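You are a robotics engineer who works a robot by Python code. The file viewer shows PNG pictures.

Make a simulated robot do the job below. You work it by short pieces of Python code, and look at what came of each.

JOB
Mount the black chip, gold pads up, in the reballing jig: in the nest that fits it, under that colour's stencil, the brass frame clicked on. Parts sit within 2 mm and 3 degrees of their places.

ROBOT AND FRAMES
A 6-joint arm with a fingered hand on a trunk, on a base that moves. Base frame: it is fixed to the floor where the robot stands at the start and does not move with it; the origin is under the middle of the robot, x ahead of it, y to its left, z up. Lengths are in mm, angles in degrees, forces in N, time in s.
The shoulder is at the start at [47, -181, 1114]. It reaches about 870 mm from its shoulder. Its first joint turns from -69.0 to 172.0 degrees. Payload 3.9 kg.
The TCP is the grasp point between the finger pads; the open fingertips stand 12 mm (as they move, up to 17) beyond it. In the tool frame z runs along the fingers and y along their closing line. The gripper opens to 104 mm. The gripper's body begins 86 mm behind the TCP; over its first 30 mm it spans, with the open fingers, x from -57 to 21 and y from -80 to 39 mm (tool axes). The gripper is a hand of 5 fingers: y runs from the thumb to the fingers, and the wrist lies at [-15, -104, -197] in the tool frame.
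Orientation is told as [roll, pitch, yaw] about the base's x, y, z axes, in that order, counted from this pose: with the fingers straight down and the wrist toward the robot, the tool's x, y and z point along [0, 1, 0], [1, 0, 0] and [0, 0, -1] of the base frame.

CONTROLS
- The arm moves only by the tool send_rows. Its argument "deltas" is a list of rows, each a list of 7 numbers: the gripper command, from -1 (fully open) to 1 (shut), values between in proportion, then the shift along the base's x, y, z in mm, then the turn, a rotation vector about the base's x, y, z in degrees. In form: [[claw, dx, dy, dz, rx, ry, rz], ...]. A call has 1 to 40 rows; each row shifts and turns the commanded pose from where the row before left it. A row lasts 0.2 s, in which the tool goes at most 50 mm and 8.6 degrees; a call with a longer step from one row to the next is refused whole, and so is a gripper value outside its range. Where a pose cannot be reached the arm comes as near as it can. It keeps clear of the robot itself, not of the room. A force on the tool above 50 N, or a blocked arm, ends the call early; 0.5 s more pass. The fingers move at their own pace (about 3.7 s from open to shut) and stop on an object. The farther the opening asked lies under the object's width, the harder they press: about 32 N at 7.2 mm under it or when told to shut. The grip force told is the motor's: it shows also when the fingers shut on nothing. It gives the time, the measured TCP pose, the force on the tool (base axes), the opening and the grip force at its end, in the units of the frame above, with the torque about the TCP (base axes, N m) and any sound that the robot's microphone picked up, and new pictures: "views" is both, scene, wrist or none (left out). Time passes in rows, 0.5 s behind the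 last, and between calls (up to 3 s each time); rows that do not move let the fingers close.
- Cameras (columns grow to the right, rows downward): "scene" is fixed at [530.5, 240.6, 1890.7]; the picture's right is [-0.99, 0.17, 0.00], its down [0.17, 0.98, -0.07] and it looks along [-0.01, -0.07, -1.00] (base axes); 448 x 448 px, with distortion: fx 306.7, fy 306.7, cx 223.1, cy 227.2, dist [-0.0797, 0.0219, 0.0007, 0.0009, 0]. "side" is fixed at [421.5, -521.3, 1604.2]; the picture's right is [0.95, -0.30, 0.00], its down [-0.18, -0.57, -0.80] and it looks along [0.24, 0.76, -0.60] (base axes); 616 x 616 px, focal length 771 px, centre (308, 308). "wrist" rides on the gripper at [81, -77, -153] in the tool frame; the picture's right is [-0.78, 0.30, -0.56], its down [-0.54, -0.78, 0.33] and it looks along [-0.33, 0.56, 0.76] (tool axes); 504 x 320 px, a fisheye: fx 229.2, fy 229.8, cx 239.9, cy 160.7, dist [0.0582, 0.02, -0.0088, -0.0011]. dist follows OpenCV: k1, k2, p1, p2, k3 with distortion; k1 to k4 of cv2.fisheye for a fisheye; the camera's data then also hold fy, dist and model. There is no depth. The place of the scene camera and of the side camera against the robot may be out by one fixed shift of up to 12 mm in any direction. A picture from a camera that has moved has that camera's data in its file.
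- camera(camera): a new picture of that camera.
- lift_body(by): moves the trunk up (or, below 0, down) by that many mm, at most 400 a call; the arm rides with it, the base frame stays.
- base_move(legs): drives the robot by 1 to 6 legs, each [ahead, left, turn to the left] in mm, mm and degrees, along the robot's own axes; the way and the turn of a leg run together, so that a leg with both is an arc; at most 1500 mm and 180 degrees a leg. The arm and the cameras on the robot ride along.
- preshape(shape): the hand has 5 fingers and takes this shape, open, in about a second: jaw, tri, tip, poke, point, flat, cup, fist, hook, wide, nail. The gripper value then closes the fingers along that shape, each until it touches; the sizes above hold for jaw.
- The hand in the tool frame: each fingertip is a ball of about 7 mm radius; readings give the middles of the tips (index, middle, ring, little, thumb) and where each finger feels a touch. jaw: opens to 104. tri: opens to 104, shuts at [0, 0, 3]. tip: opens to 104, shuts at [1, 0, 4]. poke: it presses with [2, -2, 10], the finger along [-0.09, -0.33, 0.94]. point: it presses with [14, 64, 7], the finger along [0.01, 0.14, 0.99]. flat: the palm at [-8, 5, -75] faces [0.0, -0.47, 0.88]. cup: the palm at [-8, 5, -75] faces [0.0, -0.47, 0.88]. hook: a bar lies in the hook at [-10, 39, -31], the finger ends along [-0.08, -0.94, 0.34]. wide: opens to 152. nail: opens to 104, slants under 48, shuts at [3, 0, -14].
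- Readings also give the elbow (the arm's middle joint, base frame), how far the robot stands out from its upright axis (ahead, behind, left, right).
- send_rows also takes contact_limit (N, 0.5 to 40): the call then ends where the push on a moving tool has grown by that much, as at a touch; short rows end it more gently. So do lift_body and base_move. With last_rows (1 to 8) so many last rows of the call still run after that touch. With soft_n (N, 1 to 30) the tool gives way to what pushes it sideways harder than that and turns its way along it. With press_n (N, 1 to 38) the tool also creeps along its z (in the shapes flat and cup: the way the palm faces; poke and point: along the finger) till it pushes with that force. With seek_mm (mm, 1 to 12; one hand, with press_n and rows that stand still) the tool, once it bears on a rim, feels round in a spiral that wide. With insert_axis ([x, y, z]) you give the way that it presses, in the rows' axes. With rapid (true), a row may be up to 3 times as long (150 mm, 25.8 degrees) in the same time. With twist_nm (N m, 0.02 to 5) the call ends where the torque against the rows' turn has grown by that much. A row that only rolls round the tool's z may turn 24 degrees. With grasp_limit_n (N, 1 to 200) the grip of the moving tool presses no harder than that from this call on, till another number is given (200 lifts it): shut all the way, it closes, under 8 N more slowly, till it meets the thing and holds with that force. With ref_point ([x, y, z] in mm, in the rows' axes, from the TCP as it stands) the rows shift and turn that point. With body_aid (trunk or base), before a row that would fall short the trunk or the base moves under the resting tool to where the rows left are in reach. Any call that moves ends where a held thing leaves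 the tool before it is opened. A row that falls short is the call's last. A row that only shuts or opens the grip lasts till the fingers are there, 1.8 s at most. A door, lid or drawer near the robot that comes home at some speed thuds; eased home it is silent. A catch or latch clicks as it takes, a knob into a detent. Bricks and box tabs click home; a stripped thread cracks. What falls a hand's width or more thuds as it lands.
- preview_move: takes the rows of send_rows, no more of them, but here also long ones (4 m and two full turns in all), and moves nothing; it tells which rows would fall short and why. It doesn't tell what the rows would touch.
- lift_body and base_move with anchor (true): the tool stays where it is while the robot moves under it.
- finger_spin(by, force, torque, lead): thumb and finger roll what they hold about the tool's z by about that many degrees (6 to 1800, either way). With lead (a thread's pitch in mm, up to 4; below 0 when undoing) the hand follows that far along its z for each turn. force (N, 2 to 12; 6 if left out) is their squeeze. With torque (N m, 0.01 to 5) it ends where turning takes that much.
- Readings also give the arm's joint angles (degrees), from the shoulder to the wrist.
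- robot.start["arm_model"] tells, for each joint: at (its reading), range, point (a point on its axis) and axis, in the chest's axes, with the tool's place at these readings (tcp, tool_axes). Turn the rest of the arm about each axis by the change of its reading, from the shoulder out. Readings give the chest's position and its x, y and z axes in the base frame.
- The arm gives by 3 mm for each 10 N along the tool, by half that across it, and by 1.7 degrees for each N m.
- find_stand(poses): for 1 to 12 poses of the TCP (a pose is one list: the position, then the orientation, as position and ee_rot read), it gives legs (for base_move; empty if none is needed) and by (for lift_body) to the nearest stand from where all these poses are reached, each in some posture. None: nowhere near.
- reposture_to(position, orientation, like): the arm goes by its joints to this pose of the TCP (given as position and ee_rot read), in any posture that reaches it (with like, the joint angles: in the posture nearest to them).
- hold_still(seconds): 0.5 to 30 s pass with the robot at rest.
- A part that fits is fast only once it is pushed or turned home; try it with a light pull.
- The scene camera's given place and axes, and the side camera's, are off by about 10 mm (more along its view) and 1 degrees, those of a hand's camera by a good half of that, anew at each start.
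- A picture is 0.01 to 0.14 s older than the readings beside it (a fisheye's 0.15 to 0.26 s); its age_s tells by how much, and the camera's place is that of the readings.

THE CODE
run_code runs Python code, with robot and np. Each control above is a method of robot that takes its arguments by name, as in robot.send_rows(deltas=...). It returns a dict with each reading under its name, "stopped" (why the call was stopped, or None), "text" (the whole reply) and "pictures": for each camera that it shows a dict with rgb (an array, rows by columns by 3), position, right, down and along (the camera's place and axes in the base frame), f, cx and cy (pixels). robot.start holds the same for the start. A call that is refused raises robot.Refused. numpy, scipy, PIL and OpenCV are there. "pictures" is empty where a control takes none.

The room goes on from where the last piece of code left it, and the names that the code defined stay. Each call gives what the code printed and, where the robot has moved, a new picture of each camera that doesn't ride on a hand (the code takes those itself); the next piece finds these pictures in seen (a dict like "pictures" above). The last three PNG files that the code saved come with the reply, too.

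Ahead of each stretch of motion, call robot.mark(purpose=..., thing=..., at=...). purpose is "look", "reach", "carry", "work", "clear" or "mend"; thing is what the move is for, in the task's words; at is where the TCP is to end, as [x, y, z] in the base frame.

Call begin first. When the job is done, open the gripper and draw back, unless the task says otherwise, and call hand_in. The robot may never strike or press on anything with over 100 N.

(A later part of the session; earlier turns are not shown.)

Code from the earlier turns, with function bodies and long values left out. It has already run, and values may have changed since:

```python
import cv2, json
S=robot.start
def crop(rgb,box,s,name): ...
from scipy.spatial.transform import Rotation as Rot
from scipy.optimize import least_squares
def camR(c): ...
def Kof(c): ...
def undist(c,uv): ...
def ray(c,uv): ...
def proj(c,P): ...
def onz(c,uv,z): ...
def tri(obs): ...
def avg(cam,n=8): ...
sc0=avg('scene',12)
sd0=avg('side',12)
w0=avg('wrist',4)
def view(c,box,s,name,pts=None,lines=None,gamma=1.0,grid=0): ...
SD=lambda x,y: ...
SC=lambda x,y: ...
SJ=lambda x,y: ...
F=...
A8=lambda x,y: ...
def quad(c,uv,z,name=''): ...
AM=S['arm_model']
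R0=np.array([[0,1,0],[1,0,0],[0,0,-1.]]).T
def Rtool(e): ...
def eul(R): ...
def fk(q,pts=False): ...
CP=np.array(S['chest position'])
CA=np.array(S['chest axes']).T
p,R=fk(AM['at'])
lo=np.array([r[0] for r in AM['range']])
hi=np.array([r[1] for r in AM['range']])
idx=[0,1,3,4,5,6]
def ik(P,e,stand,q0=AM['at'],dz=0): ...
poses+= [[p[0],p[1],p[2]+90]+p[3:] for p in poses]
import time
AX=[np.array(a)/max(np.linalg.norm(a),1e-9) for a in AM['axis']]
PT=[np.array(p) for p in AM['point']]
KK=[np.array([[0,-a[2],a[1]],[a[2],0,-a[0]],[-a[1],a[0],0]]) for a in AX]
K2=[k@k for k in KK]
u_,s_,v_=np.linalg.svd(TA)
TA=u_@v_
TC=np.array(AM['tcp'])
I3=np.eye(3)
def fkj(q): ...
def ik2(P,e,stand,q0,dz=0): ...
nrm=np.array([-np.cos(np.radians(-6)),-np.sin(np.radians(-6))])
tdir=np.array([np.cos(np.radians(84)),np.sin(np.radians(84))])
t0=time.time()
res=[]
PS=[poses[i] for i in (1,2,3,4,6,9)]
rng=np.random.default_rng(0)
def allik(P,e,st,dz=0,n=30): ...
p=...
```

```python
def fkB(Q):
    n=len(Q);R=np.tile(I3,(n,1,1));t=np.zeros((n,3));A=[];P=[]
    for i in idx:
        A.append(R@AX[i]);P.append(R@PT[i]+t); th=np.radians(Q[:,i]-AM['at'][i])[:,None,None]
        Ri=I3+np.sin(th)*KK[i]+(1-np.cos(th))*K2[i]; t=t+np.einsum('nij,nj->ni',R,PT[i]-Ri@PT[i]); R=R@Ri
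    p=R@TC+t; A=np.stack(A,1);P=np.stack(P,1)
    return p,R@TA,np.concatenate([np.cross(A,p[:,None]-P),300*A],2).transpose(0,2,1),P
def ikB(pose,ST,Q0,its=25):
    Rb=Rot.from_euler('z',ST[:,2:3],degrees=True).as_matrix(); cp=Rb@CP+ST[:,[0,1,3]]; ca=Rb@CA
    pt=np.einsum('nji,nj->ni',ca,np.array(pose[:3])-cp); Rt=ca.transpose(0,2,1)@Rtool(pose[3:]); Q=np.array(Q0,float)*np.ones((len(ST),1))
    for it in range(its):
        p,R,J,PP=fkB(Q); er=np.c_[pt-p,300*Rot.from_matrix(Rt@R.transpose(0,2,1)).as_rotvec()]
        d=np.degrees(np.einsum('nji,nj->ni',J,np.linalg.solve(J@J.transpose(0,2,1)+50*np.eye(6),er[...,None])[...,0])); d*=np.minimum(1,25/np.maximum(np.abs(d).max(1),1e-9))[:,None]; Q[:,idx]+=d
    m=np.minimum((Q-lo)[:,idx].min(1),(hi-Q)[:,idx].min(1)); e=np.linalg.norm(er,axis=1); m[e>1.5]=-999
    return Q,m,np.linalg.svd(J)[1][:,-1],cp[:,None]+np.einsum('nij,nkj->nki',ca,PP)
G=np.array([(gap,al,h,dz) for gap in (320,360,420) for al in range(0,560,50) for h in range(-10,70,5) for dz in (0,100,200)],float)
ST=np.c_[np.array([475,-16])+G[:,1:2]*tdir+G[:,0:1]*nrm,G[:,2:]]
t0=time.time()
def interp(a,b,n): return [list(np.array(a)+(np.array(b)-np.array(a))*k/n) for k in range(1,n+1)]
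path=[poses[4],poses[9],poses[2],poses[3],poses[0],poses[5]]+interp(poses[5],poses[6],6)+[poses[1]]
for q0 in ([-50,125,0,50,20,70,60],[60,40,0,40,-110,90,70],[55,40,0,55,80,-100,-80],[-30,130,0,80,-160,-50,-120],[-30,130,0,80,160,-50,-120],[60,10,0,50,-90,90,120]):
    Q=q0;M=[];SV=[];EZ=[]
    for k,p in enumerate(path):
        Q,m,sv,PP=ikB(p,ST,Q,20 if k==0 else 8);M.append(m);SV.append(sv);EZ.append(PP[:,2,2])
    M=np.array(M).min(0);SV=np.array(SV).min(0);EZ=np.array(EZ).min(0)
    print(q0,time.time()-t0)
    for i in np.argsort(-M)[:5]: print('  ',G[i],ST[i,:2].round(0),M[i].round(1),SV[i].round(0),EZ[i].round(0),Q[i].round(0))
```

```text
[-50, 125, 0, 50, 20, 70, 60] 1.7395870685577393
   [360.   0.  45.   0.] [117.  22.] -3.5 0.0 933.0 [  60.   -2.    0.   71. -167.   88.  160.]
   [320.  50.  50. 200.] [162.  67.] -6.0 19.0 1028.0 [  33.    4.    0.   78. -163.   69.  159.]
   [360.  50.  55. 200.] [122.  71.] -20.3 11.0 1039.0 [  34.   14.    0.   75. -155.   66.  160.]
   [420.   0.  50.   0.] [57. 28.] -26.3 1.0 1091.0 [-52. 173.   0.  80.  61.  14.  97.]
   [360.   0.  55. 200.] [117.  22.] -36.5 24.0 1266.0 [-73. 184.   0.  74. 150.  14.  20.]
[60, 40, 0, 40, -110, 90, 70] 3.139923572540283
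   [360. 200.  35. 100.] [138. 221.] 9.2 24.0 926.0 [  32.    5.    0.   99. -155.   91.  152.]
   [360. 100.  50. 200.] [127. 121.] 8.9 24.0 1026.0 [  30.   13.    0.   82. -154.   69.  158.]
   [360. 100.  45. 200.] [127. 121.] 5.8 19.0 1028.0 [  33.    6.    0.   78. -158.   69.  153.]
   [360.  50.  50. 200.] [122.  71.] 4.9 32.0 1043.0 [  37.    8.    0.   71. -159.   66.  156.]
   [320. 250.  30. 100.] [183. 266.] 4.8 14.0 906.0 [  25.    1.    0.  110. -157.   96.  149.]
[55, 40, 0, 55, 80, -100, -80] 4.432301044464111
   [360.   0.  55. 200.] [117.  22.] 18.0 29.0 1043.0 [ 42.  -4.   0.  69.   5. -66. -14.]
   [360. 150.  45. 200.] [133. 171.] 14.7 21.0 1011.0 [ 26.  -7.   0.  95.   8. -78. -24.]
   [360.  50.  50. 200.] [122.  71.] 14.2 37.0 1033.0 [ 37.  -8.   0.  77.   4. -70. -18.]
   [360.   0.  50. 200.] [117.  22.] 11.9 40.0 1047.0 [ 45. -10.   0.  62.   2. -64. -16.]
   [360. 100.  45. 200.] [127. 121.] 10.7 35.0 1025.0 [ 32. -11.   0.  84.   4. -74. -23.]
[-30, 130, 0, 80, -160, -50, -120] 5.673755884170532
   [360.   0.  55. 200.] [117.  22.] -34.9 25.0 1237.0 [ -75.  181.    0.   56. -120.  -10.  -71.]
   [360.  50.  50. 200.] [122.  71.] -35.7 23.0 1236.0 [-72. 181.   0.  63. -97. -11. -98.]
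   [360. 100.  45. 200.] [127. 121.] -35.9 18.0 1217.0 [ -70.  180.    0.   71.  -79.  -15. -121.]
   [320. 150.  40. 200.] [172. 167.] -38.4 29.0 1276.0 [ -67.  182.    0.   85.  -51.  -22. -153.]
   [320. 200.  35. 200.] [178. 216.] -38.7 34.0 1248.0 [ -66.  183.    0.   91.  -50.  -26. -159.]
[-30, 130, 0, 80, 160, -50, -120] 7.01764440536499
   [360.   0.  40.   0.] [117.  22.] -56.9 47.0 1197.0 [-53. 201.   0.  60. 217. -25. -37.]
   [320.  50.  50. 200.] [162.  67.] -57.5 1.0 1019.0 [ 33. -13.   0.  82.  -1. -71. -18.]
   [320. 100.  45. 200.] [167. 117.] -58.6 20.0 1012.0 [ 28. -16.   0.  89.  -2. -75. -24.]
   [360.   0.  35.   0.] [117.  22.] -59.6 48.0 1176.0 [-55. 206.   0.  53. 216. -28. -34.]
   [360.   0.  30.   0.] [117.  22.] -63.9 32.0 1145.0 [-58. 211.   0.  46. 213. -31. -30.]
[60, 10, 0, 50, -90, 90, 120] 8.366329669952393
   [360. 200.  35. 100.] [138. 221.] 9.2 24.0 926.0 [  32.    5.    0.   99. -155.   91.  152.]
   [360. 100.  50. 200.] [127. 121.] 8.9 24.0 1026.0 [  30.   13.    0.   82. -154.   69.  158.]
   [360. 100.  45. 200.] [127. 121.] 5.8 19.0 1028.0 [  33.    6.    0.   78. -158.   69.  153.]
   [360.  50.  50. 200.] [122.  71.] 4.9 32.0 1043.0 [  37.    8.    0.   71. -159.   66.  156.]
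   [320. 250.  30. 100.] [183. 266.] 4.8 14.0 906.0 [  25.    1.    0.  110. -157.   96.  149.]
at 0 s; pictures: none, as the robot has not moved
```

```python
G=np.array([(gap,al,h,dz) for gap in (320,350,380) for al in range(-150,300,40) for h in range(25,90,5) for dz in (0,70,140,210)],float)
ST=np.c_[np.array([475,-16])+G[:,1:2]*tdir+G[:,0:1]*nrm,G[:,2:]]
for q0 in ([55,40,0,55,80,-100,-80],):
    Q=q0;M=[];SV=[];EZ=[];QQ=[]
    for k,p in enumerate(path):
        Q,m,sv,PP=ikB(p,ST,Q,20 if k==0 else 8);M.append(m);SV.append(sv);EZ.append(PP[:,2,2]);QQ.append(Q)
    M=np.array(M).min(0);SV=np.array(SV).min(0);EZ=np.array(EZ).min(0)
    for dz in (0,70,140,210):
      for i in np.argsort(-np.where(G[:,3]==dz,np.minimum(M,SV/2),-999))[:5]: print('  ',G[i],ST[i,:2].round(0),M[i].round(1),SV[i].round(0),EZ[i].round(0),QQ[0][i].round(0),Q[i].round(0))
def rel(p,st):
    c,s=np.cos(np.radians(st[2])),np.sin(np.radians(st[2])); dx,dy=p[0]-st[0],p[1]-st[1]
    return [float(c*dx+s*dy),float(-s*dx+c*dy),p[2],p[3],p[4],p[5]-st[2]]
for st in [(117,22,55),(122,71,50),(140,20,58),(130,-20,58)]:
    print(st,robot.find_stand(poses=[rel(p,st) for p in poses])['text'].replace('\n',' '))
```

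```text
[ 380. -110.   50.    0.] [ 86. -86.] 10.0 19.0 942.0 [ 59.  46.   0.  59.  62. -94. -50.] [ 84. -12.   0.  24.   3. -63.  -9.]
   [380. -70.  50.   0.] [ 90. -46.] 8.1 26.0 939.0 [ 53.  53.   0.  64.  70. -93. -49.] [ 71. -11.   0.  51.   1. -78. -11.]
   [ 350. -110.   50.    0.] [115. -89.] 7.4 40.0 924.0 [ 49.  50.   0.  74.  69. -92. -41.] [ 77. -15.   0.  37.  -1. -70.  -7.]
   [380. -70.  45.   0.] [ 90. -46.] 6.5 39.0 937.0 [ 61.  43.   0.  58.  60. -97. -53.] [ 75. -16.   0.  42.   0. -73. -11.]
   [380. -30.  45.   0.] [94. -6.] 5.5 42.0 934.0 [ 56.  49.   0.  62.  67. -96. -53.] [ 66. -16.   0.  60.  -0. -83. -14.]
   [ 380. -110.   55.   70.] [ 86. -86.] 15.8 32.0 992.0 [ 44.  54.   0.  60.  72. -83. -52.] [ 73.  -7.   0.  34.   3. -62. -10.]
   [380. -70.  50.  70.] [ 90. -46.] 11.5 42.0 985.0 [ 47.  51.   0.  60.  70. -86. -55.] [ 66. -11.   0.  47.   1. -69. -12.]
   [380.  10.  45.  70.] [98. 34.] 8.2 34.0 974.0 [ 46.  52.   0.  60.  73. -88. -59.] [ 54. -14.   0.  70.   0. -81. -17.]
   [350. -70.  50.  70.] [120. -49.] 8.1 23.0 972.0 [ 36.  55.   0.  74.  77. -82. -46.] [ 62. -14.   0.  54.  -2. -72. -11.]
   [ 350. -110.   50.   70.] [115. -89.] 7.8 39.0 970.0 [ 43.  48.   0.  70.  68. -85. -46.] [ 74. -15.   0.  30.  -1. -60.  -8.]
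   [380. -70.  55. 140.] [ 90. -46.] 17.1 31.0 1031.0 [ 36.  55.   0.  55.  78. -76. -60.] [ 59.  -5.   0.  48.   4. -63. -12.]
   [380.  10.  50. 140.] [98. 34.] 14.4 28.0 1011.0 [ 35.  57.   0.  54.  82. -78. -65.] [ 47.  -8.   0.  70.   4. -74. -16.]
   [ 350. -110.   55.  140.] [115. -89.] 13.0 42.0 1029.0 [ 31.  53.   0.  66.  76. -73. -50.] [ 67.  -9.   0.  31.   0. -54.  -8.]
   [380. -30.  50. 140.] [94. -6.] 12.8 33.0 1022.0 [ 41.  52.   0.  53.  75. -79. -64.] [ 55.  -9.   0.  56.   3. -67. -15.]
   [ 380. -110.   60.  140.] [ 86. -86.] 21.4 25.0 1042.0 [ 32.  59.   0.  55.  82. -72. -58.] [ 66.  -1.   0.  35.   5. -56. -10.]
   [350. -70.  60. 210.] [120. -49.] 19.9 31.0 1064.0 [ 15.  61.   0.  60.  93. -60. -61.] [ 51.  -3.   0.  50.   4. -56.  -9.]
   [ 320. -110.   60.  210.] [145. -92.] 15.5 35.0 1063.0 [ 12.  59.   0.  71.  87. -57. -50.] [ 59.  -7.   0.  34.  -1. -48.  -5.]
   [350. -30.  55. 210.] [124.  -9.] 15.5 41.0 1055.0 [ 20.  57.   0.  59.  89. -65. -64.] [ 46.  -7.   0.  58.   2. -60. -13.]
   [350. -70.  55. 210.] [120. -49.] 14.3 39.0 1067.0 [ 27.  52.   0.  57.  80. -67. -62.] [ 56.  -8.   0.  40.   1. -52. -11.]
   [350.  50.  50. 210.] [132.  70.] 12.9 38.0 1037.0 [ 20.  59.   0.  57.  92. -68. -71.] [ 35.  -9.   0.  77.   3. -69. -18.]
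(117, 22, 55) legs: None by: None
(122, 71, 50) legs: None by: None
(140, 20, 58) legs: None by: None
(130, -20, 58) legs: None by: None
at 0 s; pictures: scene, side
```

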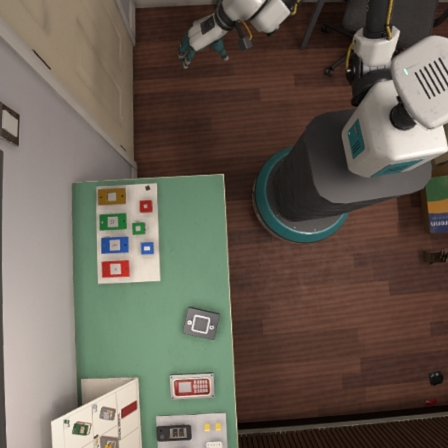

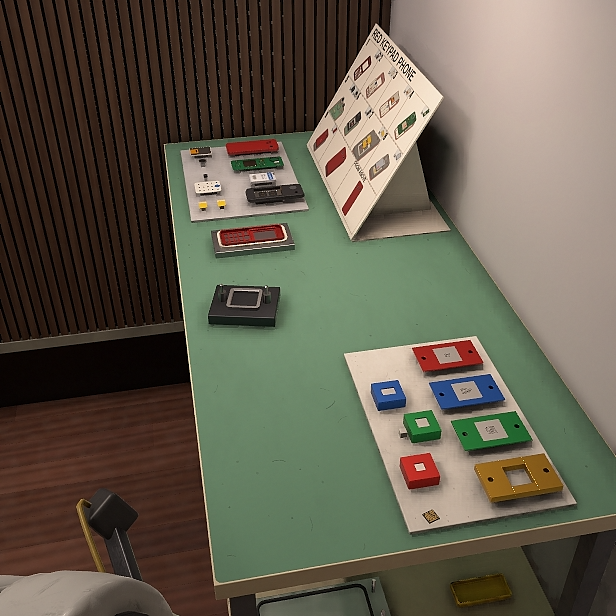

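```python
def row_to(p,cur=None,g=-1):
    cur=cur or (list(S['position'])+list(S['ee_rot']))
    rv=Rot.from_matrix(Rtool(p[3:])@Rtool(cur[3:]).T).as_rotvec(degrees=True)
    return [g]+[float(v) for v in np.array(p[:3])-cur[:3]]+[float(v) for v in rv]
for st in [(117,22,55),(110,-50,58)]:
    for i in (1,4,2):
        p=rel(poses[i],st)
        print(st,np.round(p),robot.find_stand(poses=[p])['text'].replace('\n',' '))
        print('    ',robot.preview_move(deltas=[row_to(p)])['text'].replace('\n',' '))
for i in range(5): print(poses[i],robot.find_stand(poses=[poses[i],poses[i+5]])['text'].replace('\n',' '))
print(robot.find_stand(poses=[poses[i] for i in (0,2,3,4,5,7,8,9)])['text'])
for i in (0,2,3,4): print(i,robot.find_stand(poses=[poses[i],poses[1]])['text'].replace('\n',' '))
```

```text
(117, 22, 55) [ 658. -166.  885.    0.    0.   14.] legs: [] by: 0.0
     would fall short: row 1 (row 1: joint 2 at its end (1 is at the shoulder); short by 259.0 mm and 13.0 degrees; another posture of the arm reaches the last pose; with body_aid the robot looks for a place from which the rows are in reach) fingertips at the last pose, as now bent (base frame): [[711.0, -145.0, 884.0], [716.0, -161.0, 883.0], [721.0, -177.0, 887.0], [723.0, -192.0, 906.0], [599.0, -180.0, 884.0]]
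(117, 22, 55) [ 409. -618.  880.    0.    0.   29.] legs: [[-75.0, -150.0, 0.0]] by: 0.0
     would fall short: row 1 (row 1: the arm can't take that pose from this posture; short by 276.0 mm and 21.0 degrees; the last pose is in reach with the trunk moved by 50.0 mm; with body_aid the robot looks for a place from which the rows are in reach) fingertips at the last pose, as now bent (base frame): [[456.0, -584.0, 879.0], [465.0, -598.0, 878.0], [473.0, -613.0, 882.0], [479.0, -627.0, 901.0], [357.0, -646.0, 879.0]]
(117, 22, 55) [ 330. -527.  865.    0.    0.   47.] legs: [[0.0, 0.0, -15.0]] by: 0.0
     would fall short: row 1 (row 1: the arm can't take that pose from this posture; short by 264.0 mm and 37.0 degrees; the last pose is in reach with the trunk moved by 150.0 mm; with body_aid the robot looks for a place from which the rows are in reach) fingertips at the last pose, as now bent (base frame): [[364.0, -480.0, 864.0], [377.0, -491.0, 863.0], [389.0, -502.0, 867.0], [399.0, -514.0, 886.0], [288.0, -570.0, 864.0]]
(110, -50, 58) [ 713. -168.  885.    0.    0.   12.] legs: [[75.0, 0.0, 0.0]] by: 0.0
     would fall short: row 1 (row 1: joint 2 at its end (1 is at the shoulder); short by 305.0 mm and 11.0 degrees; another posture of the arm reaches the last pose; with body_aid the robot looks for a place from which the rows are in reach) fingertips at the last pose, as now bent (base frame): [[767.0, -149.0, 884.0], [772.0, -166.0, 883.0], [775.0, -183.0, 887.0], [776.0, -198.0, 906.0], [654.0, -179.0, 884.0]]
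(110, -50, 58) [ 441. -606.  880.    0.    0.   26.] legs: [[-75.0, -150.0, 0.0]] by: 0.0
     would fall short: row 1 (row 1: the arm can't take that pose from this posture; short by 247.0 mm and 17.0 degrees; another posture of the arm reaches the last pose; with body_aid the robot looks for a place from which the rows are in reach) fingertips at the last pose, as now bent (base frame): [[489.0, -575.0, 879.0], [498.0, -590.0, 878.0], [505.0, -605.0, 882.0], [510.0, -619.0, 901.0], [387.0, -632.0, 879.0]]
(110, -50, 58) [ 367. -511.  865.    0.    0.   44.] legs: [[0.0, 0.0, -15.0]] by: 0.0
     would fall short: row 1 (row 1: the arm can't take that pose from this posture; short by 233.0 mm and 33.0 degrees; the last pose is in reach with the trunk moved by 150.0 mm; with body_aid the robot looks for a place from which the rows are in reach) fingertips at the last pose, as now bent (base frame): [[403.0, -466.0, 864.0], [415.0, -478.0, 863.0], [427.0, -490.0, 867.0], [436.0, -502.0, 886.0], [323.0, -552.0, 864.0]]
[785, 123, 875, 0, 0, 84] legs: [[150.0, 75.0, 0.0], [0.0, 0.0, 30.0]] by: 0.0
[630, 466, 885, 0, 0, 69.5] legs: [[75.0, 375.0, 0.0]] by: 0.0
[738, -10, 865, 0, 0, 102] legs: [[150.0, 0.0, 0.0], [0.0, 0.0, 30.0]] by: 0.0
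[866, 86, 875, 0, 0, 84] legs: [[225.0, -225.0, 0.0], [0.0, 0.0, 60.0]] by: -100.0
[858, 3, 880, 0, 0, 84] legs: [[375.0, -300.0, 0.0], [0.0, 0.0, 30.0]] by: 0.0
legs: [[225.0, -225.0, 0.0], [0.0, 0.0, 60.0]]
by: 0.0
0 legs: [[150.0, 225.0, 0.0], [0.0, 0.0, 30.0]] by: 0.0
2 legs: [[150.0, 225.0, 0.0], [0.0, 0.0, 30.0]] by: 0.0
3 legs: [[150.0, -75.0, 0.0], [0.0, 0.0, 60.0]] by: -100.0
4 legs: [[150.0, 225.0, 0.0], [0.0, 0.0, 30.0]] by: 0.0
at 0 s; pictures: scene, side
```

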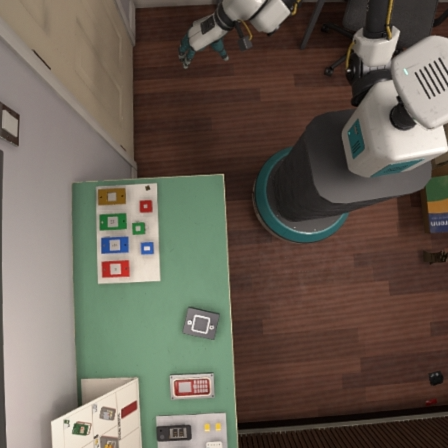

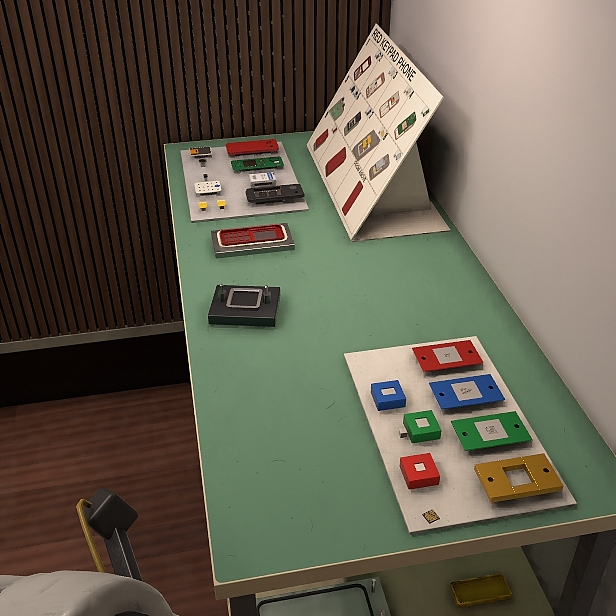

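```python
LOG=[S]; VIEWS=[]
def rec(r,full=False):
    LOG.append(r)
    if full: print(r['text'])
    else: print('t',r['time_s'],'pos',r['position'],'rot',r['ee_rot'],'F',r['wrist_force'],'M',r['moment'],'open',r['opening'],'ff',r['finger_force'],'q',r['joint angles'],'stopped',r['stopped'])
    return r
def snap(tag,n=6):
    rs=[robot.camera(camera='wrist') for i in range(n+1)][1:]
    ps=[r['pictures']['wrist'] for r in rs]
    c=dict(ps[-1]); c['fl']=np.mean([p['rgb'].astype(float) for p in ps],0); c['rgb']=np.clip(c['fl']+.5,0,255).astype(np.uint8)
    c['tag']=tag; c['rd']=LOG[-1]; c['txt']=rs[-1]['text']; c['allpos']=np.array([p['position'] for p in ps]); VIEWS.append(c); return c
w0['tag']='start'; w0['rd']=S; VIEWS.append(w0)
robot.mark(purpose='reach',thing='green nest',at=[785,123,880])
r=rec(robot.lift_body(by=170),True)
w1=snap('lifted'); print(w1['txt'],w1['allpos']); view(w1,(0,0,504,320),2,'c.png')
```

```text
time_s: 2.6
position: [459.2, -297.0, 1284.8]
ee_rot: [0.2, -5.8, 0.0]
wrist_force: [0.1, -0.8, -0.1]
moment: [0.02, 0.02, -0.01]
opening: 103.4
finger_force: 0.1
shape: jaw
fingertips: [[5.6, 57.9, 2.8], [-11.3, 59.5, 3.7], [-27.7, 59.1, 0.0], [-44.0, 56.8, -18.8], [0.0, -58.9, 1.5]]
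joint angles: [1.4, 147.8, 0.0, 127.7, 102.7, -23.9, 53.3]
elbow: [40.2, -357.4, 1573.0]
trunk travel left (down, up): [-395.0, 62.0]
robot x, y, heading: [0.2, -1.3, 0.2]
stands out: [533.0, 284.0, 284.0, 436.0]
chest position: [-26.8, -3.3, 1290.2]
chest axes: [[0.9999, 0.0001, -0.0119], [0.0, 1.0, 0.003], [0.0119, -0.003, 0.9999]]
the hand was carried 25.0 mm aside
taken [[ 366.3 -216.3 1430.1]
 [ 366.3 -216.3 1430.1]
 [ 366.3 -216.3 1430.1]
 [ 366.3 -216.3 1430.1]
 [ 366.3 -216.3 1430.1]
 [ 366.3 -216.3 1430.1]]
at 3 s; pictures: scene, side, c.png
```

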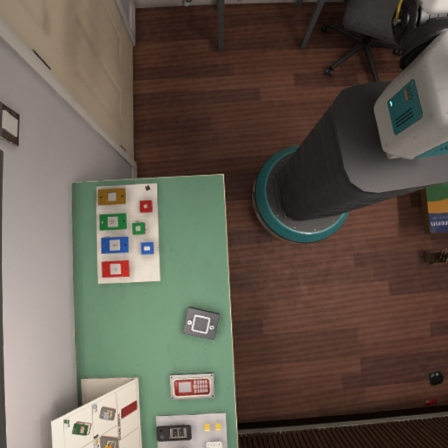

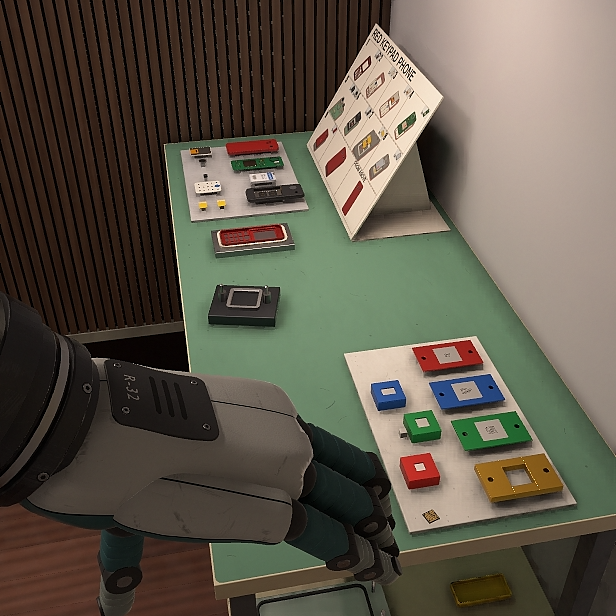

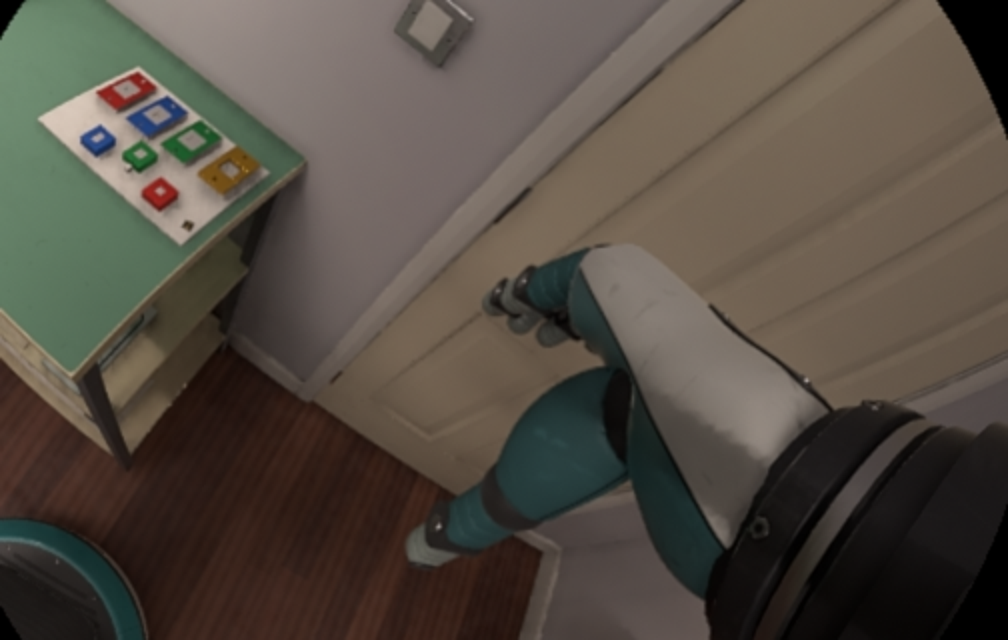

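```python
CP=np.array(r['chest position']); CA=np.array(r['chest axes']).T
W2=lambda x,y:(x/2-.5,y/2-.5)
for k,uv in {'tray_nr':(181,244),'tray_fr':(270,172),'tray_fl':(138,66),'tray_nl':(37,119),'chip':(187.5,225.5),'greenn':(140,155)}.items():
    print(k,*tri([(w1,W2(*uv)),(sc0,F[k][1])]),*tri([(w1,W2(*uv)),(sd0,F[k][0])]))
G=np.array([(x,y,h,0) for x in range(80,200,10) for y in range(-120,120,15) for h in np.arange(45,72,2.5)],float)
path=[poses[4],[858,3,950,0,0,84],[738,-10,930,0,0,102],poses[2],poses[3],poses[0],poses[5]]+interp(poses[5],poses[6],6)+[poses[1]]
Q=[35,55,0,55,80,-75,-60];M=[];SV=[];QQ=[]
for k,p in enumerate(path):
    Q,m,sv,PP=ikB(p,G,Q,20 if k==0 else 10);M.append(m);SV.append(sv);QQ.append(Q)
M=np.array(M);SV=np.array(SV)
for i in np.argsort(-np.minimum(M.min(0),SV.min(0)/2))[:8]: print(G[i],M[:,i].min().round(1),SV[:,i].round(0),QQ[0][i].round(0),QQ[2][i].round(0),Q[i].round(0))
```

```text
tray_nr [710.03 -22.75 840.67] [np.float64(11.35979498092101), np.float64(11.359794980920832)] [701.71 -16.51 847.11] [np.float64(6.019990600223368), np.float64(6.01999060022355)]
tray_fr [925.3  -45.96 835.97] [np.float64(14.669490433377916), np.float64(14.669490433377836)] [917.32 -34.42 838.68] [np.float64(8.29637508092656), np.float64(8.296375080926373)]
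tray_fl [966.72 291.06 827.55] [np.float64(16.78033338442149), np.float64(16.780333384421613)] [958.64 305.41 828.84] [np.float64(9.823797270413676), np.float64(9.823797270413571)]
tray_nl [750.06 312.13 827.91] [np.float64(13.962047762848377), np.float64(13.962047762848409)] [736.59 313.52 842.35] [np.float64(9.485184238615869), np.float64(9.48518423861591)]
chip [744.21 -10.53 838.25] [np.float64(12.926263812255831), np.float64(12.9262638122557)] [734.17  -3.52 846.54] [np.float64(7.271423468519258), np.float64(7.271423468519061)]
greenn [795.   124.88 845.38] [np.float64(14.035349070323742), np.float64(14.035349070323996)] [780.62 128.9  860.66] [np.float64(9.881126768948391), np.float64(9.88112676894829)]
[130.  -15.   52.5   0. ] 12.8 [ 50.  55.  25.  58.  36.  89.  85. 101. 117. 126. 125. 113.  91.  66.] [ 27.  51.   0.  56.  76. -73. -61.] [-15.  83.   0.  94. 114. -52. -60.] [ 51.  -9.   0.  43.   1. -57. -12.]
[130.  -30.   52.5   0. ] 12.3 [ 51.  57.  37.  63.  32.  90.  88. 104. 118. 124. 119. 104.  78.  47.] [ 29.  49.   0.  56.  73. -74. -60.] [ -8.  76.   0.  95. 105. -58. -55.] [ 55. -10.   0.  33.   1. -52. -11.]
[130. -45.  55.   0.] 14.2 [ 52.  55.  23.  58.  36.  89.  86. 102. 116. 122. 117. 101.  73.  37.] [ 25.  51.   0.  58.  76. -72. -58.] [-16.  84.   0.  95. 114. -49. -57.] [ 58.  -8.   0.  29.   2. -50. -10.]
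[130.  15.  50.   0.] 11.4 [ 47.  54.  29.  59.  35.  89.  84. 101. 117. 130. 132. 123. 104.  84.] [ 29.  50.   0.  54.  75. -75. -64.] [-13.  81.   0.  93. 114. -56. -63.] [ 46. -11.   0.  52.   1. -61. -15.]
[140.  -30.   52.5   0. ] 11.2 [ 57.  59.  29.  61.  46.  93.  89. 106. 121. 128. 124. 109.  84.  55.] [ 25.  50.   0.  61.  75. -72. -57.] [-13.  80.   0.  97. 109. -53. -55.] [ 53. -11.   0.  37.  -0. -54. -10.]
[120.    0.   52.5   0. ] 14.4 [ 42.  50.  23.  56.  22.  84.  81.  97. 113. 124. 126. 116.  96.  74.] [ 30.  51.   0.  50.  75. -75. -65.] [-16.  84.   0.  91. 118. -52. -65.] [ 49.  -8.   0.  47.   3. -59. -14.]
[130.   0.  50.   0.] 10.8 [ 48.  56.  38.  63.  31.  90.  88. 104. 119. 128. 127. 115.  94.  71.] [ 31.  48.   0.  53.  73. -76. -64.] [ -7.  75.   0.  94. 106. -61. -58.] [ 49. -11.   0.  45.   1. -58. -14.]
[140.  -45.   52.5   0. ] 10.8 [ 58.  61.  40.  67.  43.  94.  93. 109. 121. 124. 117. 100.  70.  30.] [ 27.  48.   0.  60.  72. -73. -56.] [ -7.  73.   0.  98. 101. -59. -51.] [ 59. -11.   0.  25.  -0. -48.  -9.]
at 3 s; pictures: none, as the robot has not moved
```

```python
sd1=avg('side',4)
def tips(r): return np.array(r['position'])+np.array(r['fingertips'])@Rtool(r['ee_rot']).T
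print(proj(sd1,tips(r)),proj(sc0,tips(S)),proj(w1,tips(r)))
view(sd1,(290,490,430,616),7,'a.png',pts=proj(sd1,tips(r)),grid=10,gamma=.7)
view(sc0,(165,20,245,80),12,'b.png',pts=proj(sc0,tips(S)),grid=10,gamma=.7)
view(w1,(190,120,310,300),6,'c.png',pts=proj(w1,tips(r)),grid=10,gamma=.7)
```

```text
[[352.24 516.84]
 [367.34 543.98]
 [378.73 567.86]
 [385.98 576.12]
 [122.71 600.98]] [[187.43  68.17]
 [186.05  63.16]
 [185.18  57.27]
 [184.32  47.94]
 [227.03  59.63]] [[252.36 147.31]
 [265.13 155.91]
 [279.3  163.77]
 [303.53 168.2 ]
 [215.86 271.56]]
at 3 s; pictures: a.png, b.png, c.png
```

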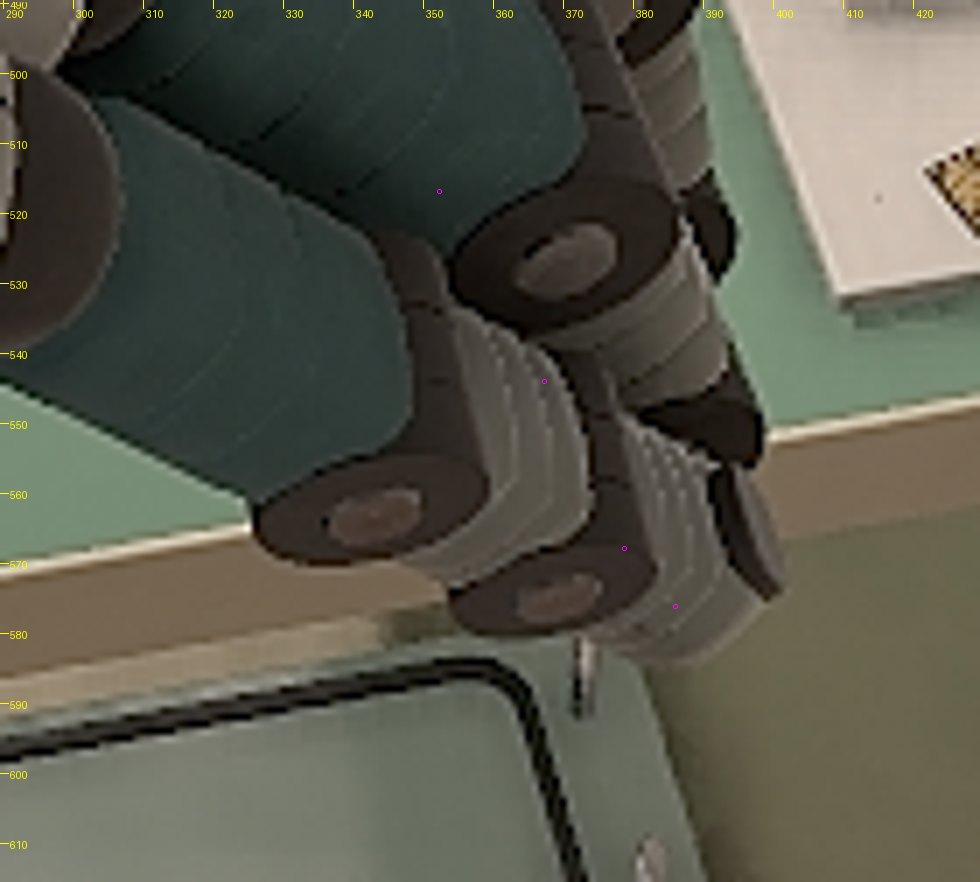

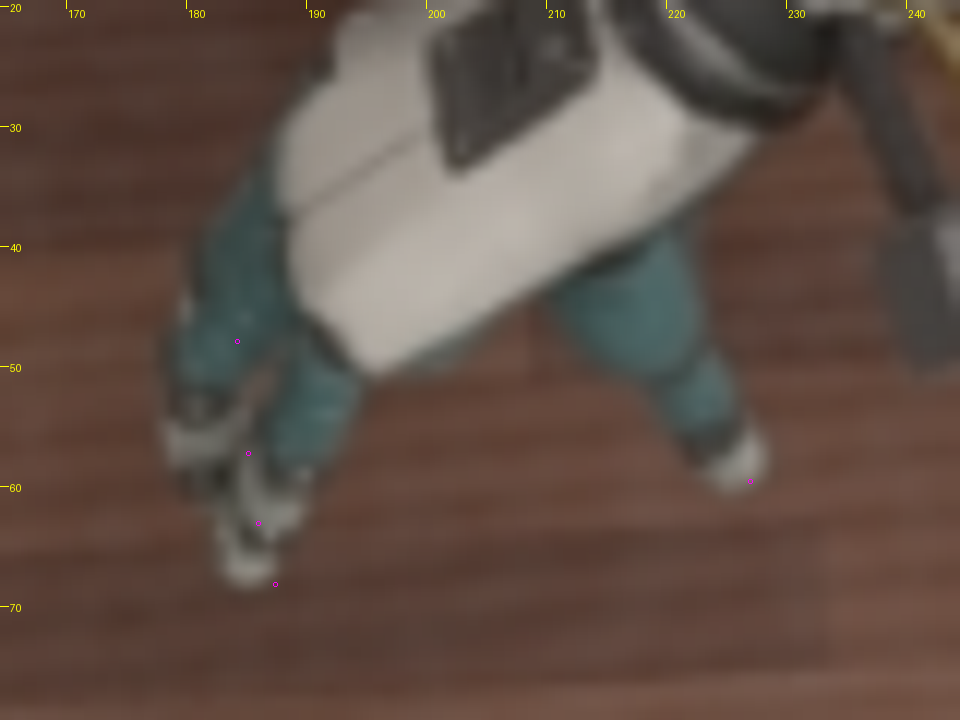

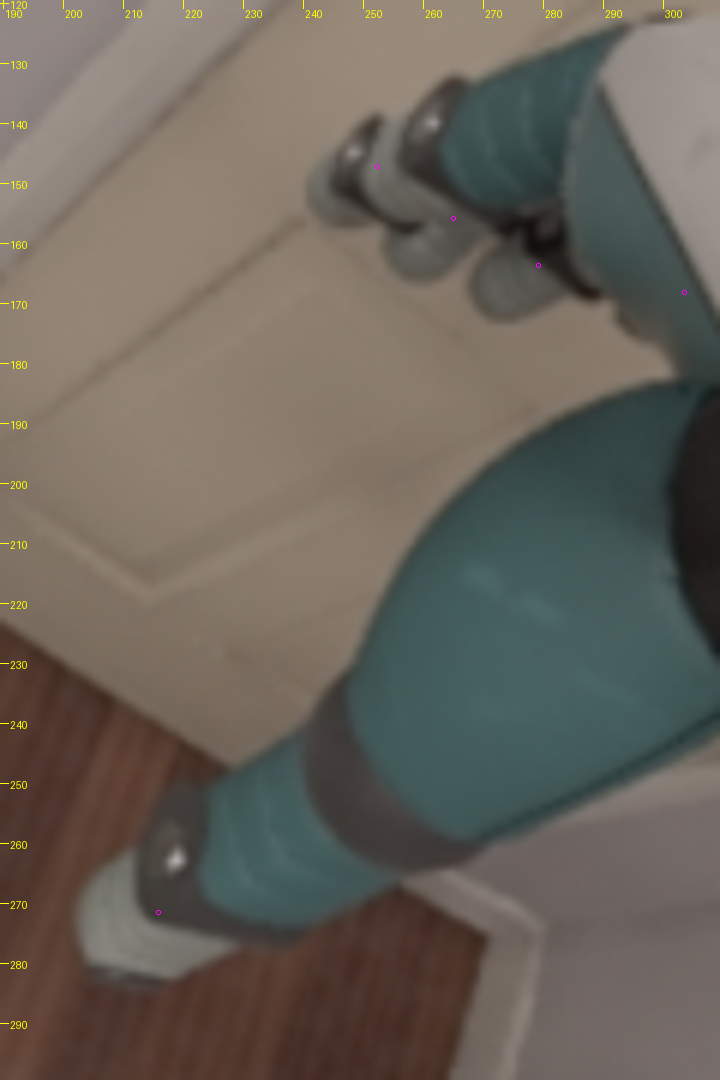

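```python
# nominal hand-eye from start reading
Rt0=Rtool(S['ee_rot']); HEp=Rt0.T@(w0['position']-np.array(S['position'])); HER=camR(w0)@Rt0
Rt1=Rtool(r['ee_rot']); print(HEp,Rt1.T@(w1['position']-np.array(r['position'])))
def rv2R(v): return cv2.Rodrigues(np.radians(np.array(v,float)))[0]
PAR={};PRI={}
def addp(n,v,s): PAR[n]=np.array(v,float).ravel(); PRI[n]=(PAR[n].copy(),np.ones(len(PAR[n]))*s)
addp('scene',np.zeros(6),[10,10,15,1,1,1]);addp('side',np.zeros(6),[10,10,15,1,1,1]);addp('he',np.zeros(6),[5,5,7,.6,.6,.6]);addp('intr',np.zeros(4),[.003,.5,.5,.002])
CAM={'sc0':sc0,'sd0':sd0}; sc0['kind']='scene'; sd0['kind']='side'
def addview(c):
    c['kind']='wrist';CAM[c['tag']]=c; c['Rt']=camR(c).T@HER; c['pt']=c['position']-c['Rt']@HEp; addp('v_'+c['tag'],np.zeros(6),[.3,.3,.3,.08,.08,.08])
addview(w0);addview(w1)
def toolpose(n,P=None):
    P=P or PAR;c=CAM[n];v=P['v_'+n]; return c['pt']+v[:3],rv2R(v[3:])@c['Rt']
def cam(n,P=None):
    P=P or PAR;c=CAM[n];o=dict(c)
    if c['kind']=='wrist':
        p,R=toolpose(n,P);Rc=HER@R.T;pos=p+R@HEp;d=P['he'];k=P['intr']
        o['f']=c['f']*(1+k[0]);o['fy']=c['fy']*(1+k[0]);o['cx']=c['cx']+k[1];o['cy']=c['cy']+k[2];o['dist']=c['dist']+[k[3],0,0,0]
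    else: Rc=camR(c);pos=c['position'];d=P[c['kind']]
    o['position']=pos+Rc.T@d[:3];Rc=rv2R(d[3:])@Rc;o['right'],o['down'],o['along']=Rc;return o
def Rz(a): c,s=np.cos(np.radians(a)),np.sin(np.radians(a)); return np.array([[c,-s,0],[s,c,0],[0,0,1]])
def W(o,L,P=None): P=P or PAR; return P[o][:3]+np.array(L,float)@Rz(P[o][3]).T
OBS={}  # name -> (view, fn(P)->Nx3, uv Nx2, normals or None, sigma)
def solve(free=None,obs=None,verbose=True):
    names=free or list(PAR); sl={};n=0
    for k in names: sl[k]=slice(n,n+len(PAR[k]));n+=len(PAR[k])
    x0=np.concatenate([PAR[k] for k in names]);mu=np.concatenate([PRI[k][0] for k in names]);sg=np.concatenate([PRI[k][1] for k in names])
    O={k:OBS[k] for k in (obs or OBS)}
    byv={}
    for k,o in O.items(): byv.setdefault(o[0],[]).append(k)
    def f(x,d=False):
        P=dict(PAR);P.update({k:x[sl[k]] for k in names});out={}
        for v,ks in byv.items():
            c=cam(v,P);X=[np.reshape(O[k][1](P),(-1,3)) for k in ks];uv=proj(c,np.concatenate(X));i=0
            for k,xx in zip(ks,X):
                o=O[k];e=uv[i:i+len(xx)]-o[2];i+=len(xx)
                out[k]=(e.ravel() if o[3] is None else (e*o[3]).sum(1))
        if d: return out
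        rr=np.concatenate([out[k]/O[k][4] for k in out]); rr=np.sign(rr)*np.sqrt(8*(np.sqrt(1+rr**2/4)-1))
        return np.r_[rr,(x-mu)/sg]
    def jac(x):
        f0=f(x);J=np.empty((len(f0),len(x)))
        for i in range(len(x)):
            h=min(sg[i],1)*1e-3;y=x.copy();y[i]+=h;J[:,i]=(f(y)-f0)/h
        return J
    s=least_squares(f,x0,jac=jac,x_scale=np.minimum(sg,1),max_nfev=25,ftol=1e-5); sd=np.sqrt(np.diag(np.linalg.inv(s.jac.T@s.jac)))
    for k in names:
        PAR[k]=s.x[sl[k]].copy()
        if verbose is True or (verbose and k in verbose): print(k,PAR[k],'+-',sd[sl[k]])
    return f(s.x,True)
addp('tray',[833,131,850,-6.2],[50,50,50,5]);addp('trayd',[105,166],20)
cs={'tray_nr':(-1,-1),'tray_fr':(1,-1),'tray_fl':(1,1),'tray_nl':(-1,1)}
trayf=lambda ks:(lambda P:W('tray',[[cs[k][0]*P['trayd'][0],cs[k][1]*P['trayd'][1],0] for k in ks],P))
ks=list(cs)
OBS['t_sd']=('sd0',trayf(ks),np.array([F[k][0] for k in ks]),None,.5)
OBS['t_sc']=('sc0',trayf(ks),np.array([F[k][1] for k in ks]),None,.5)
OBS['t_w1']=('lifted',trayf(ks),np.array([W2(181,244),W2(270,172),W2(138,66),W2(37,119)]),None,.7)
OBS['t_w0']=('start',trayf(ks[:2]),np.array([(30+570/8-.5,460/8-.5),(30+1060/8-.5,170/8-.5)]),None,.5)
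addp('jig',[630,466,860,-21],[50,50,50,5]);addp('jigd',[53,41.5],5)
jf=lambda P:W('jig',[[a*P['jigd'][0],b*P['jigd'][1],0] for a,b in cs.values()],P)
jk=['jig_nr','jig_fr','jig_fl','jig_nl']
OBS['j_sd']=('sd0',jf,np.array([F[k][0] for k in jk]),None,.7);OBS['j_sc']=('sc0',jf,np.array([F[k][1] for k in jk]),None,.7)
def inT(v,L): return lambda P:(lambda p,R:p+np.array(L)@R.T)(*toolpose(v,P))
ft=np.array(S['fingertips'])
OBS['f_w']=('lifted',inT('lifted',ft[[0,1,2,4]]),np.array([(247,151),(259.5,160),(274,167),(211.5,273.5)]),None,1.5)
OBS['f_sc']=('sc0',inT('start',ft[[0,4]]),np.array([(185,66),(225.7,58)]),None,1)
res=solve(); print(res)
```

```text
[  81.03  -77.81 -152.82] [  81.24  -77.74 -153.66]
scene [ 1.07  1.68 11.37 -0.14 -0.73  0.86] +- [7.29 8.35 8.83 0.46 0.43 0.39]
side [ 4.03  1.76  0.5   0.15  0.15 -0.26] +- [5.3  5.8  6.22 0.28 0.37 0.32]
he [ 3.76 -2.91 -4.4  -0.17 -0.24 -0.59] +- [1.26 1.54 2.41 0.35 0.31 0.33]
intr [-0.   -0.09  0.04 -0.  ] +- [0.   0.49 0.49 0.  ]
v_start [ 0.    0.01 -0.    0.   -0.   -0.  ] +- [0.3  0.3  0.3  0.08 0.08 0.08]
v_lifted [-0.01 -0.01  0.01  0.   -0.   -0.  ] +- [0.3  0.3  0.3  0.08 0.08 0.08]
tray [826.56 133.68 850.6   -5.99] +- [5.53 4.7  4.74 0.39]
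trayd [105.54 164.68] +- [1.2  1.82]
jig [624.82 465.69 865.54 -21.13] +- [5.75 8.01 5.71 0.65]
jigd [52.6  41.97] +- [0.77 0.88]
{'t_sd': array([ 0.04, -0.22,  0.08,  0.21, -0.12, -0.13, -0.07,  0.16]), 'j_sd': array([ 0.12,  0.15,  0.05,  0.39, -0.17, -0.26,  0.11, -0.33]), 't_sc': array([-0.12,  0.26, -0.05,  0.09,  0.08, -0.41, -0.01,  0.15]), 'j_sc': array([ 0.27,  0.41, -0.22,  0.26, -0.02, -0.25,  0.21, -0.41]), 'f_sc': array([ 0.22, -0.28, -0.25, -0.08]), 't_w1': array([ 0.13,  0.58,  0.11, -0.11,  0.09, -0.11, -0.22, -0.32]), 'f_w': array([ 0.06,  0.19,  0.32, -0.54, -0.11,  0.04, -0.2 , -0.02]), 't_w0': array([-0.05, -0.08,  0.07,  0.06])}
at 3 s; pictures: none, as the robot has not moved
```

```python
EST={k:tri([(cam('sd0'),a),(cam('sc0'),b)])[0] for k,(a,b) in F.items()}
for k in ('chip','greenn','greens','fh1','fh2','tab_nr'): print(k,EST[k])
poses=[[784,126,866,0,0,84],[625,466,875,0,0,69],[736,-7,852,0,0,102],[866,89,865,0,0,84],[856,5,868,0,0,84]]
poses+=[[p[0],p[1],p[2]+70]+p[3:] for p in poses]
path=[poses[4],poses[9],poses[7],poses[2],poses[3],poses[0],poses[5]]+interp(poses[5],poses[6],4)+[poses[1]]
Q=[35,55,0,55,80,-75,-60];M=[];SV=[];QQ=[]
for k,p in enumerate(path):
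    Q,m,sv,PP=ikB(p,G,Q,20 if k==0 else 10);M.append(m);SV.append(sv);QQ.append(Q)
M=np.array(M);SV=np.array(SV)
for i in np.argsort(-np.minimum(M.min(0),SV.min(0)/4.5))[:8]: print(G[i],M[:,i].min().round(1),SV[:,i].round(0),QQ[0][i].round(0),QQ[2][i].round(0),Q[i].round(0))
cur=r['position']+r['ee_rot']
for st in [(140,0,51)]:
    for i in range(10):
        p=rel(poses[i],st); t=robot.preview_move(deltas=[row_to(p,cur)])['text']
        print(np.round(p),robot.find_stand(poses=[p])['text'].replace('\n',' '),t[t.find('degrees;'):t.find('with body')])
```

```text
chip [736.95  -7.21 852.61]
greenn [784.07 126.3  867.73]
greens [867.12  90.1  862.48]
fh1 [821.86   9.92 869.27]
fh2 [894.61   1.77 869.9 ]
tab_nr [473.29 -15.36 846.91]
[150.  -45.   52.5   0. ] 9.5 [ 62.  64.  39.  70.  49.  97.  97. 120. 127. 112.  72.  40.] [ 23.  48.   0.  64.  73. -71. -55.] [-10.  74.   0. 100. 100. -56. -50.] [ 56. -13.   0.  30.  -3. -49.  -7.]
[140. -15.  50.   0.] 8.9 [ 55.  61.  45.  71.  37.  94.  95. 118. 129. 118.  85.  61.] [ 28.  46.   0.  57.  72. -74. -61.] [ -5.  71.   0.  97. 100. -62. -54.] [ 51. -13.   0.  40.  -2. -54. -11.]
[140.   0.  50.   0.] 9.4 [ 54.  59.  36.  66.  40.  93.  92. 117. 132. 125.  96.  77.] [ 26.  48.   0.  58.  74. -74. -61.] [-11.  76.   0.  96. 106. -57. -58.] [ 47. -13.   0.  47.  -1. -58. -12.]
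[140.   30.   47.5   0. ] 7.9 [ 50.  58.  38.  66.  38.  93.  91. 116. 136. 133. 109.  93.] [ 29.  47.   0.  55.  74. -76. -65.] [ -9.  75.   0.  95. 107. -60. -61.] [ 42. -14.   0.  56.  -1. -62. -15.]
[150. -15.  50.   0.] 7.8 [ 61.  64.  39.  69.  50.  98.  97. 121. 133. 122.  90.  68.] [ 24.  48.   0.  63.  73. -73. -58.] [ -9.  74.   0.  99. 102. -58. -53.] [ 49. -14.   0.  43.  -3. -55. -11.]
[140.  -30.   52.5   0. ] 10.9 [ 56.  60.  35.  66.  41.  93.  93. 116. 127. 115.  80.  54.] [ 25.  49.   0.  60.  74. -72. -58.] [-11.  77.   0.  97. 105. -54. -54.] [ 52. -11.   0.  37.  -1. -52. -10.]
[150. -30.  50.   0.] 7.5 [ 62.  66.  49.  74.  47.  98. 100. 122. 129. 115.  77.  50.] [ 26.  46.   0.  62.  71. -73. -57.] [ -4.  68.   0.  99.  96. -63. -51.] [ 53. -14.   0.  34.  -3. -51.  -9.]
[140.   15.   47.5   0. ] 7.4 [ 51.  60.  46.  70.  35.  94.  94. 118. 133. 127. 100.  81.] [ 30.  46.   0.  55.  71. -76. -64.] [ -4.  70.   0.  95. 101. -64. -57.] [ 45. -14.   0.  50.  -2. -59. -14.]
[ 503. -421.  866.    0.    0.   33.] legs: [] by: -100.0 degrees; another posture of the arm reaches the last pose; 
[667. -84. 875.   0.   0.  18.] legs: [] by: -200.0 degrees; another posture of the arm reaches the last pose; 
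[ 370. -468.  852.    0.    0.   51.] legs: [[0.0, -75.0, 0.0]] by: 0.0 degrees; another posture of the arm reaches the last pose; 
[ 526. -508.  865.    0.    0.   33.] legs: [[75.0, -75.0, 0.0]] by: -100.0 degrees; another posture of the arm reaches the last pose; 
[ 454. -553.  868.    0.    0.   33.] legs: [[75.0, -75.0, 0.0]] by: 0.0 degrees; another posture of the arm reaches the last pose; 
[ 503. -421.  936.    0.    0.   33.] legs: [] by: -100.0 degrees; another posture of the arm reaches the last pose; 
[667. -84. 945.   0.   0.  18.] legs: [[75.0, 75.0, 0.0]] by: 0.0 degrees; another posture of the arm reaches the last pose; 
[ 370. -468.  922.    0.    0.   51.] legs: [] by: 0.0 degrees; another posture of the arm reaches the last pose; 
[ 526. -508.  935.    0.    0.   33.] legs: [[75.0, -75.0, 0.0]] by: 0.0 degrees; another posture of the arm reaches the last pose; 
[ 454. -553.  938.    0.    0.   33.] legs: [[0.0, -75.0, 0.0]] by: -100.0 degrees; another posture of the arm reaches the last pose;
at 3 s; pictures: scene, side
```

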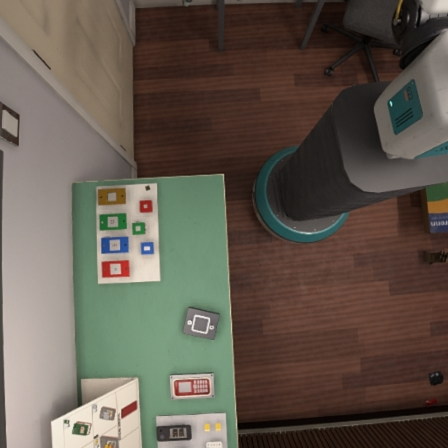

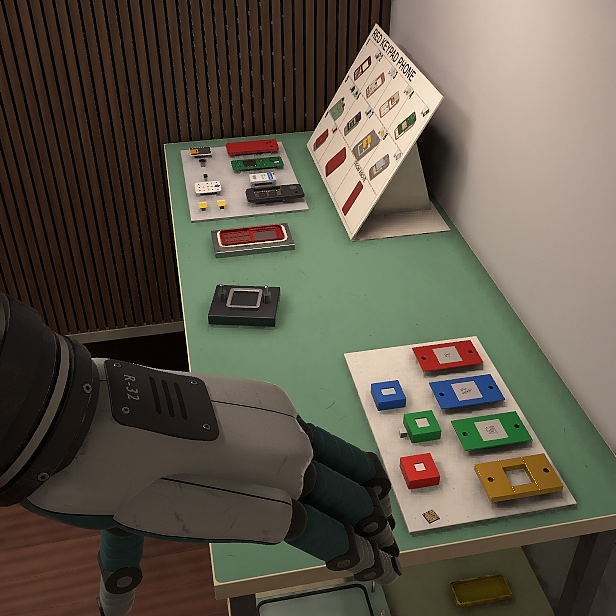

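```python
robot.mark(purpose='reach',thing='green nest',at=[784,126,866])
r=rec(robot.base_move(legs=[[140,-4,0],[0,0,50.3]]),True)
w2=snap('turned');addview(w2); view(w2,(0,0,504,320),2,'c.png',pts=proj(cam('turned'),np.r_[trayf(ks)(PAR),jf(PAR)]))
```

```text
time_s: 6.3
position: [662.3, 161.3, 1285.6]
ee_rot: [0.2, -6.0, 50.3]
wrist_force: [-0.1, 0.7, 0.3]
moment: [0.0, 0.02, -0.01]
opening: 103.4
finger_force: 0.0
shape: jaw
fingertips: [[5.6, 57.9, 2.8], [-11.3, 59.5, 3.7], [-27.7, 59.1, 0.0], [-44.0, 56.8, -18.8], [0.0, -58.9, 1.5]]
joint angles: [1.7, 147.3, 0.0, 127.9, 101.7, -24.2, 54.0]
elbow: [442.0, -201.2, 1570.0]
trunk travel left (down, up): [-395.0, 62.0]
robot x, y, heading: [142.9, -6.0, 50.1]
stands out: [533.0, 288.0, 290.0, 439.0]
chest position: [127.1, -25.8, 1292.2]
chest axes: [[0.6368, 0.7709, -0.0121], [-0.7709, 0.6369, 0.0028], [0.0099, 0.0075, 0.9999]]
at 6 s; pictures: scene, side, c.png
```

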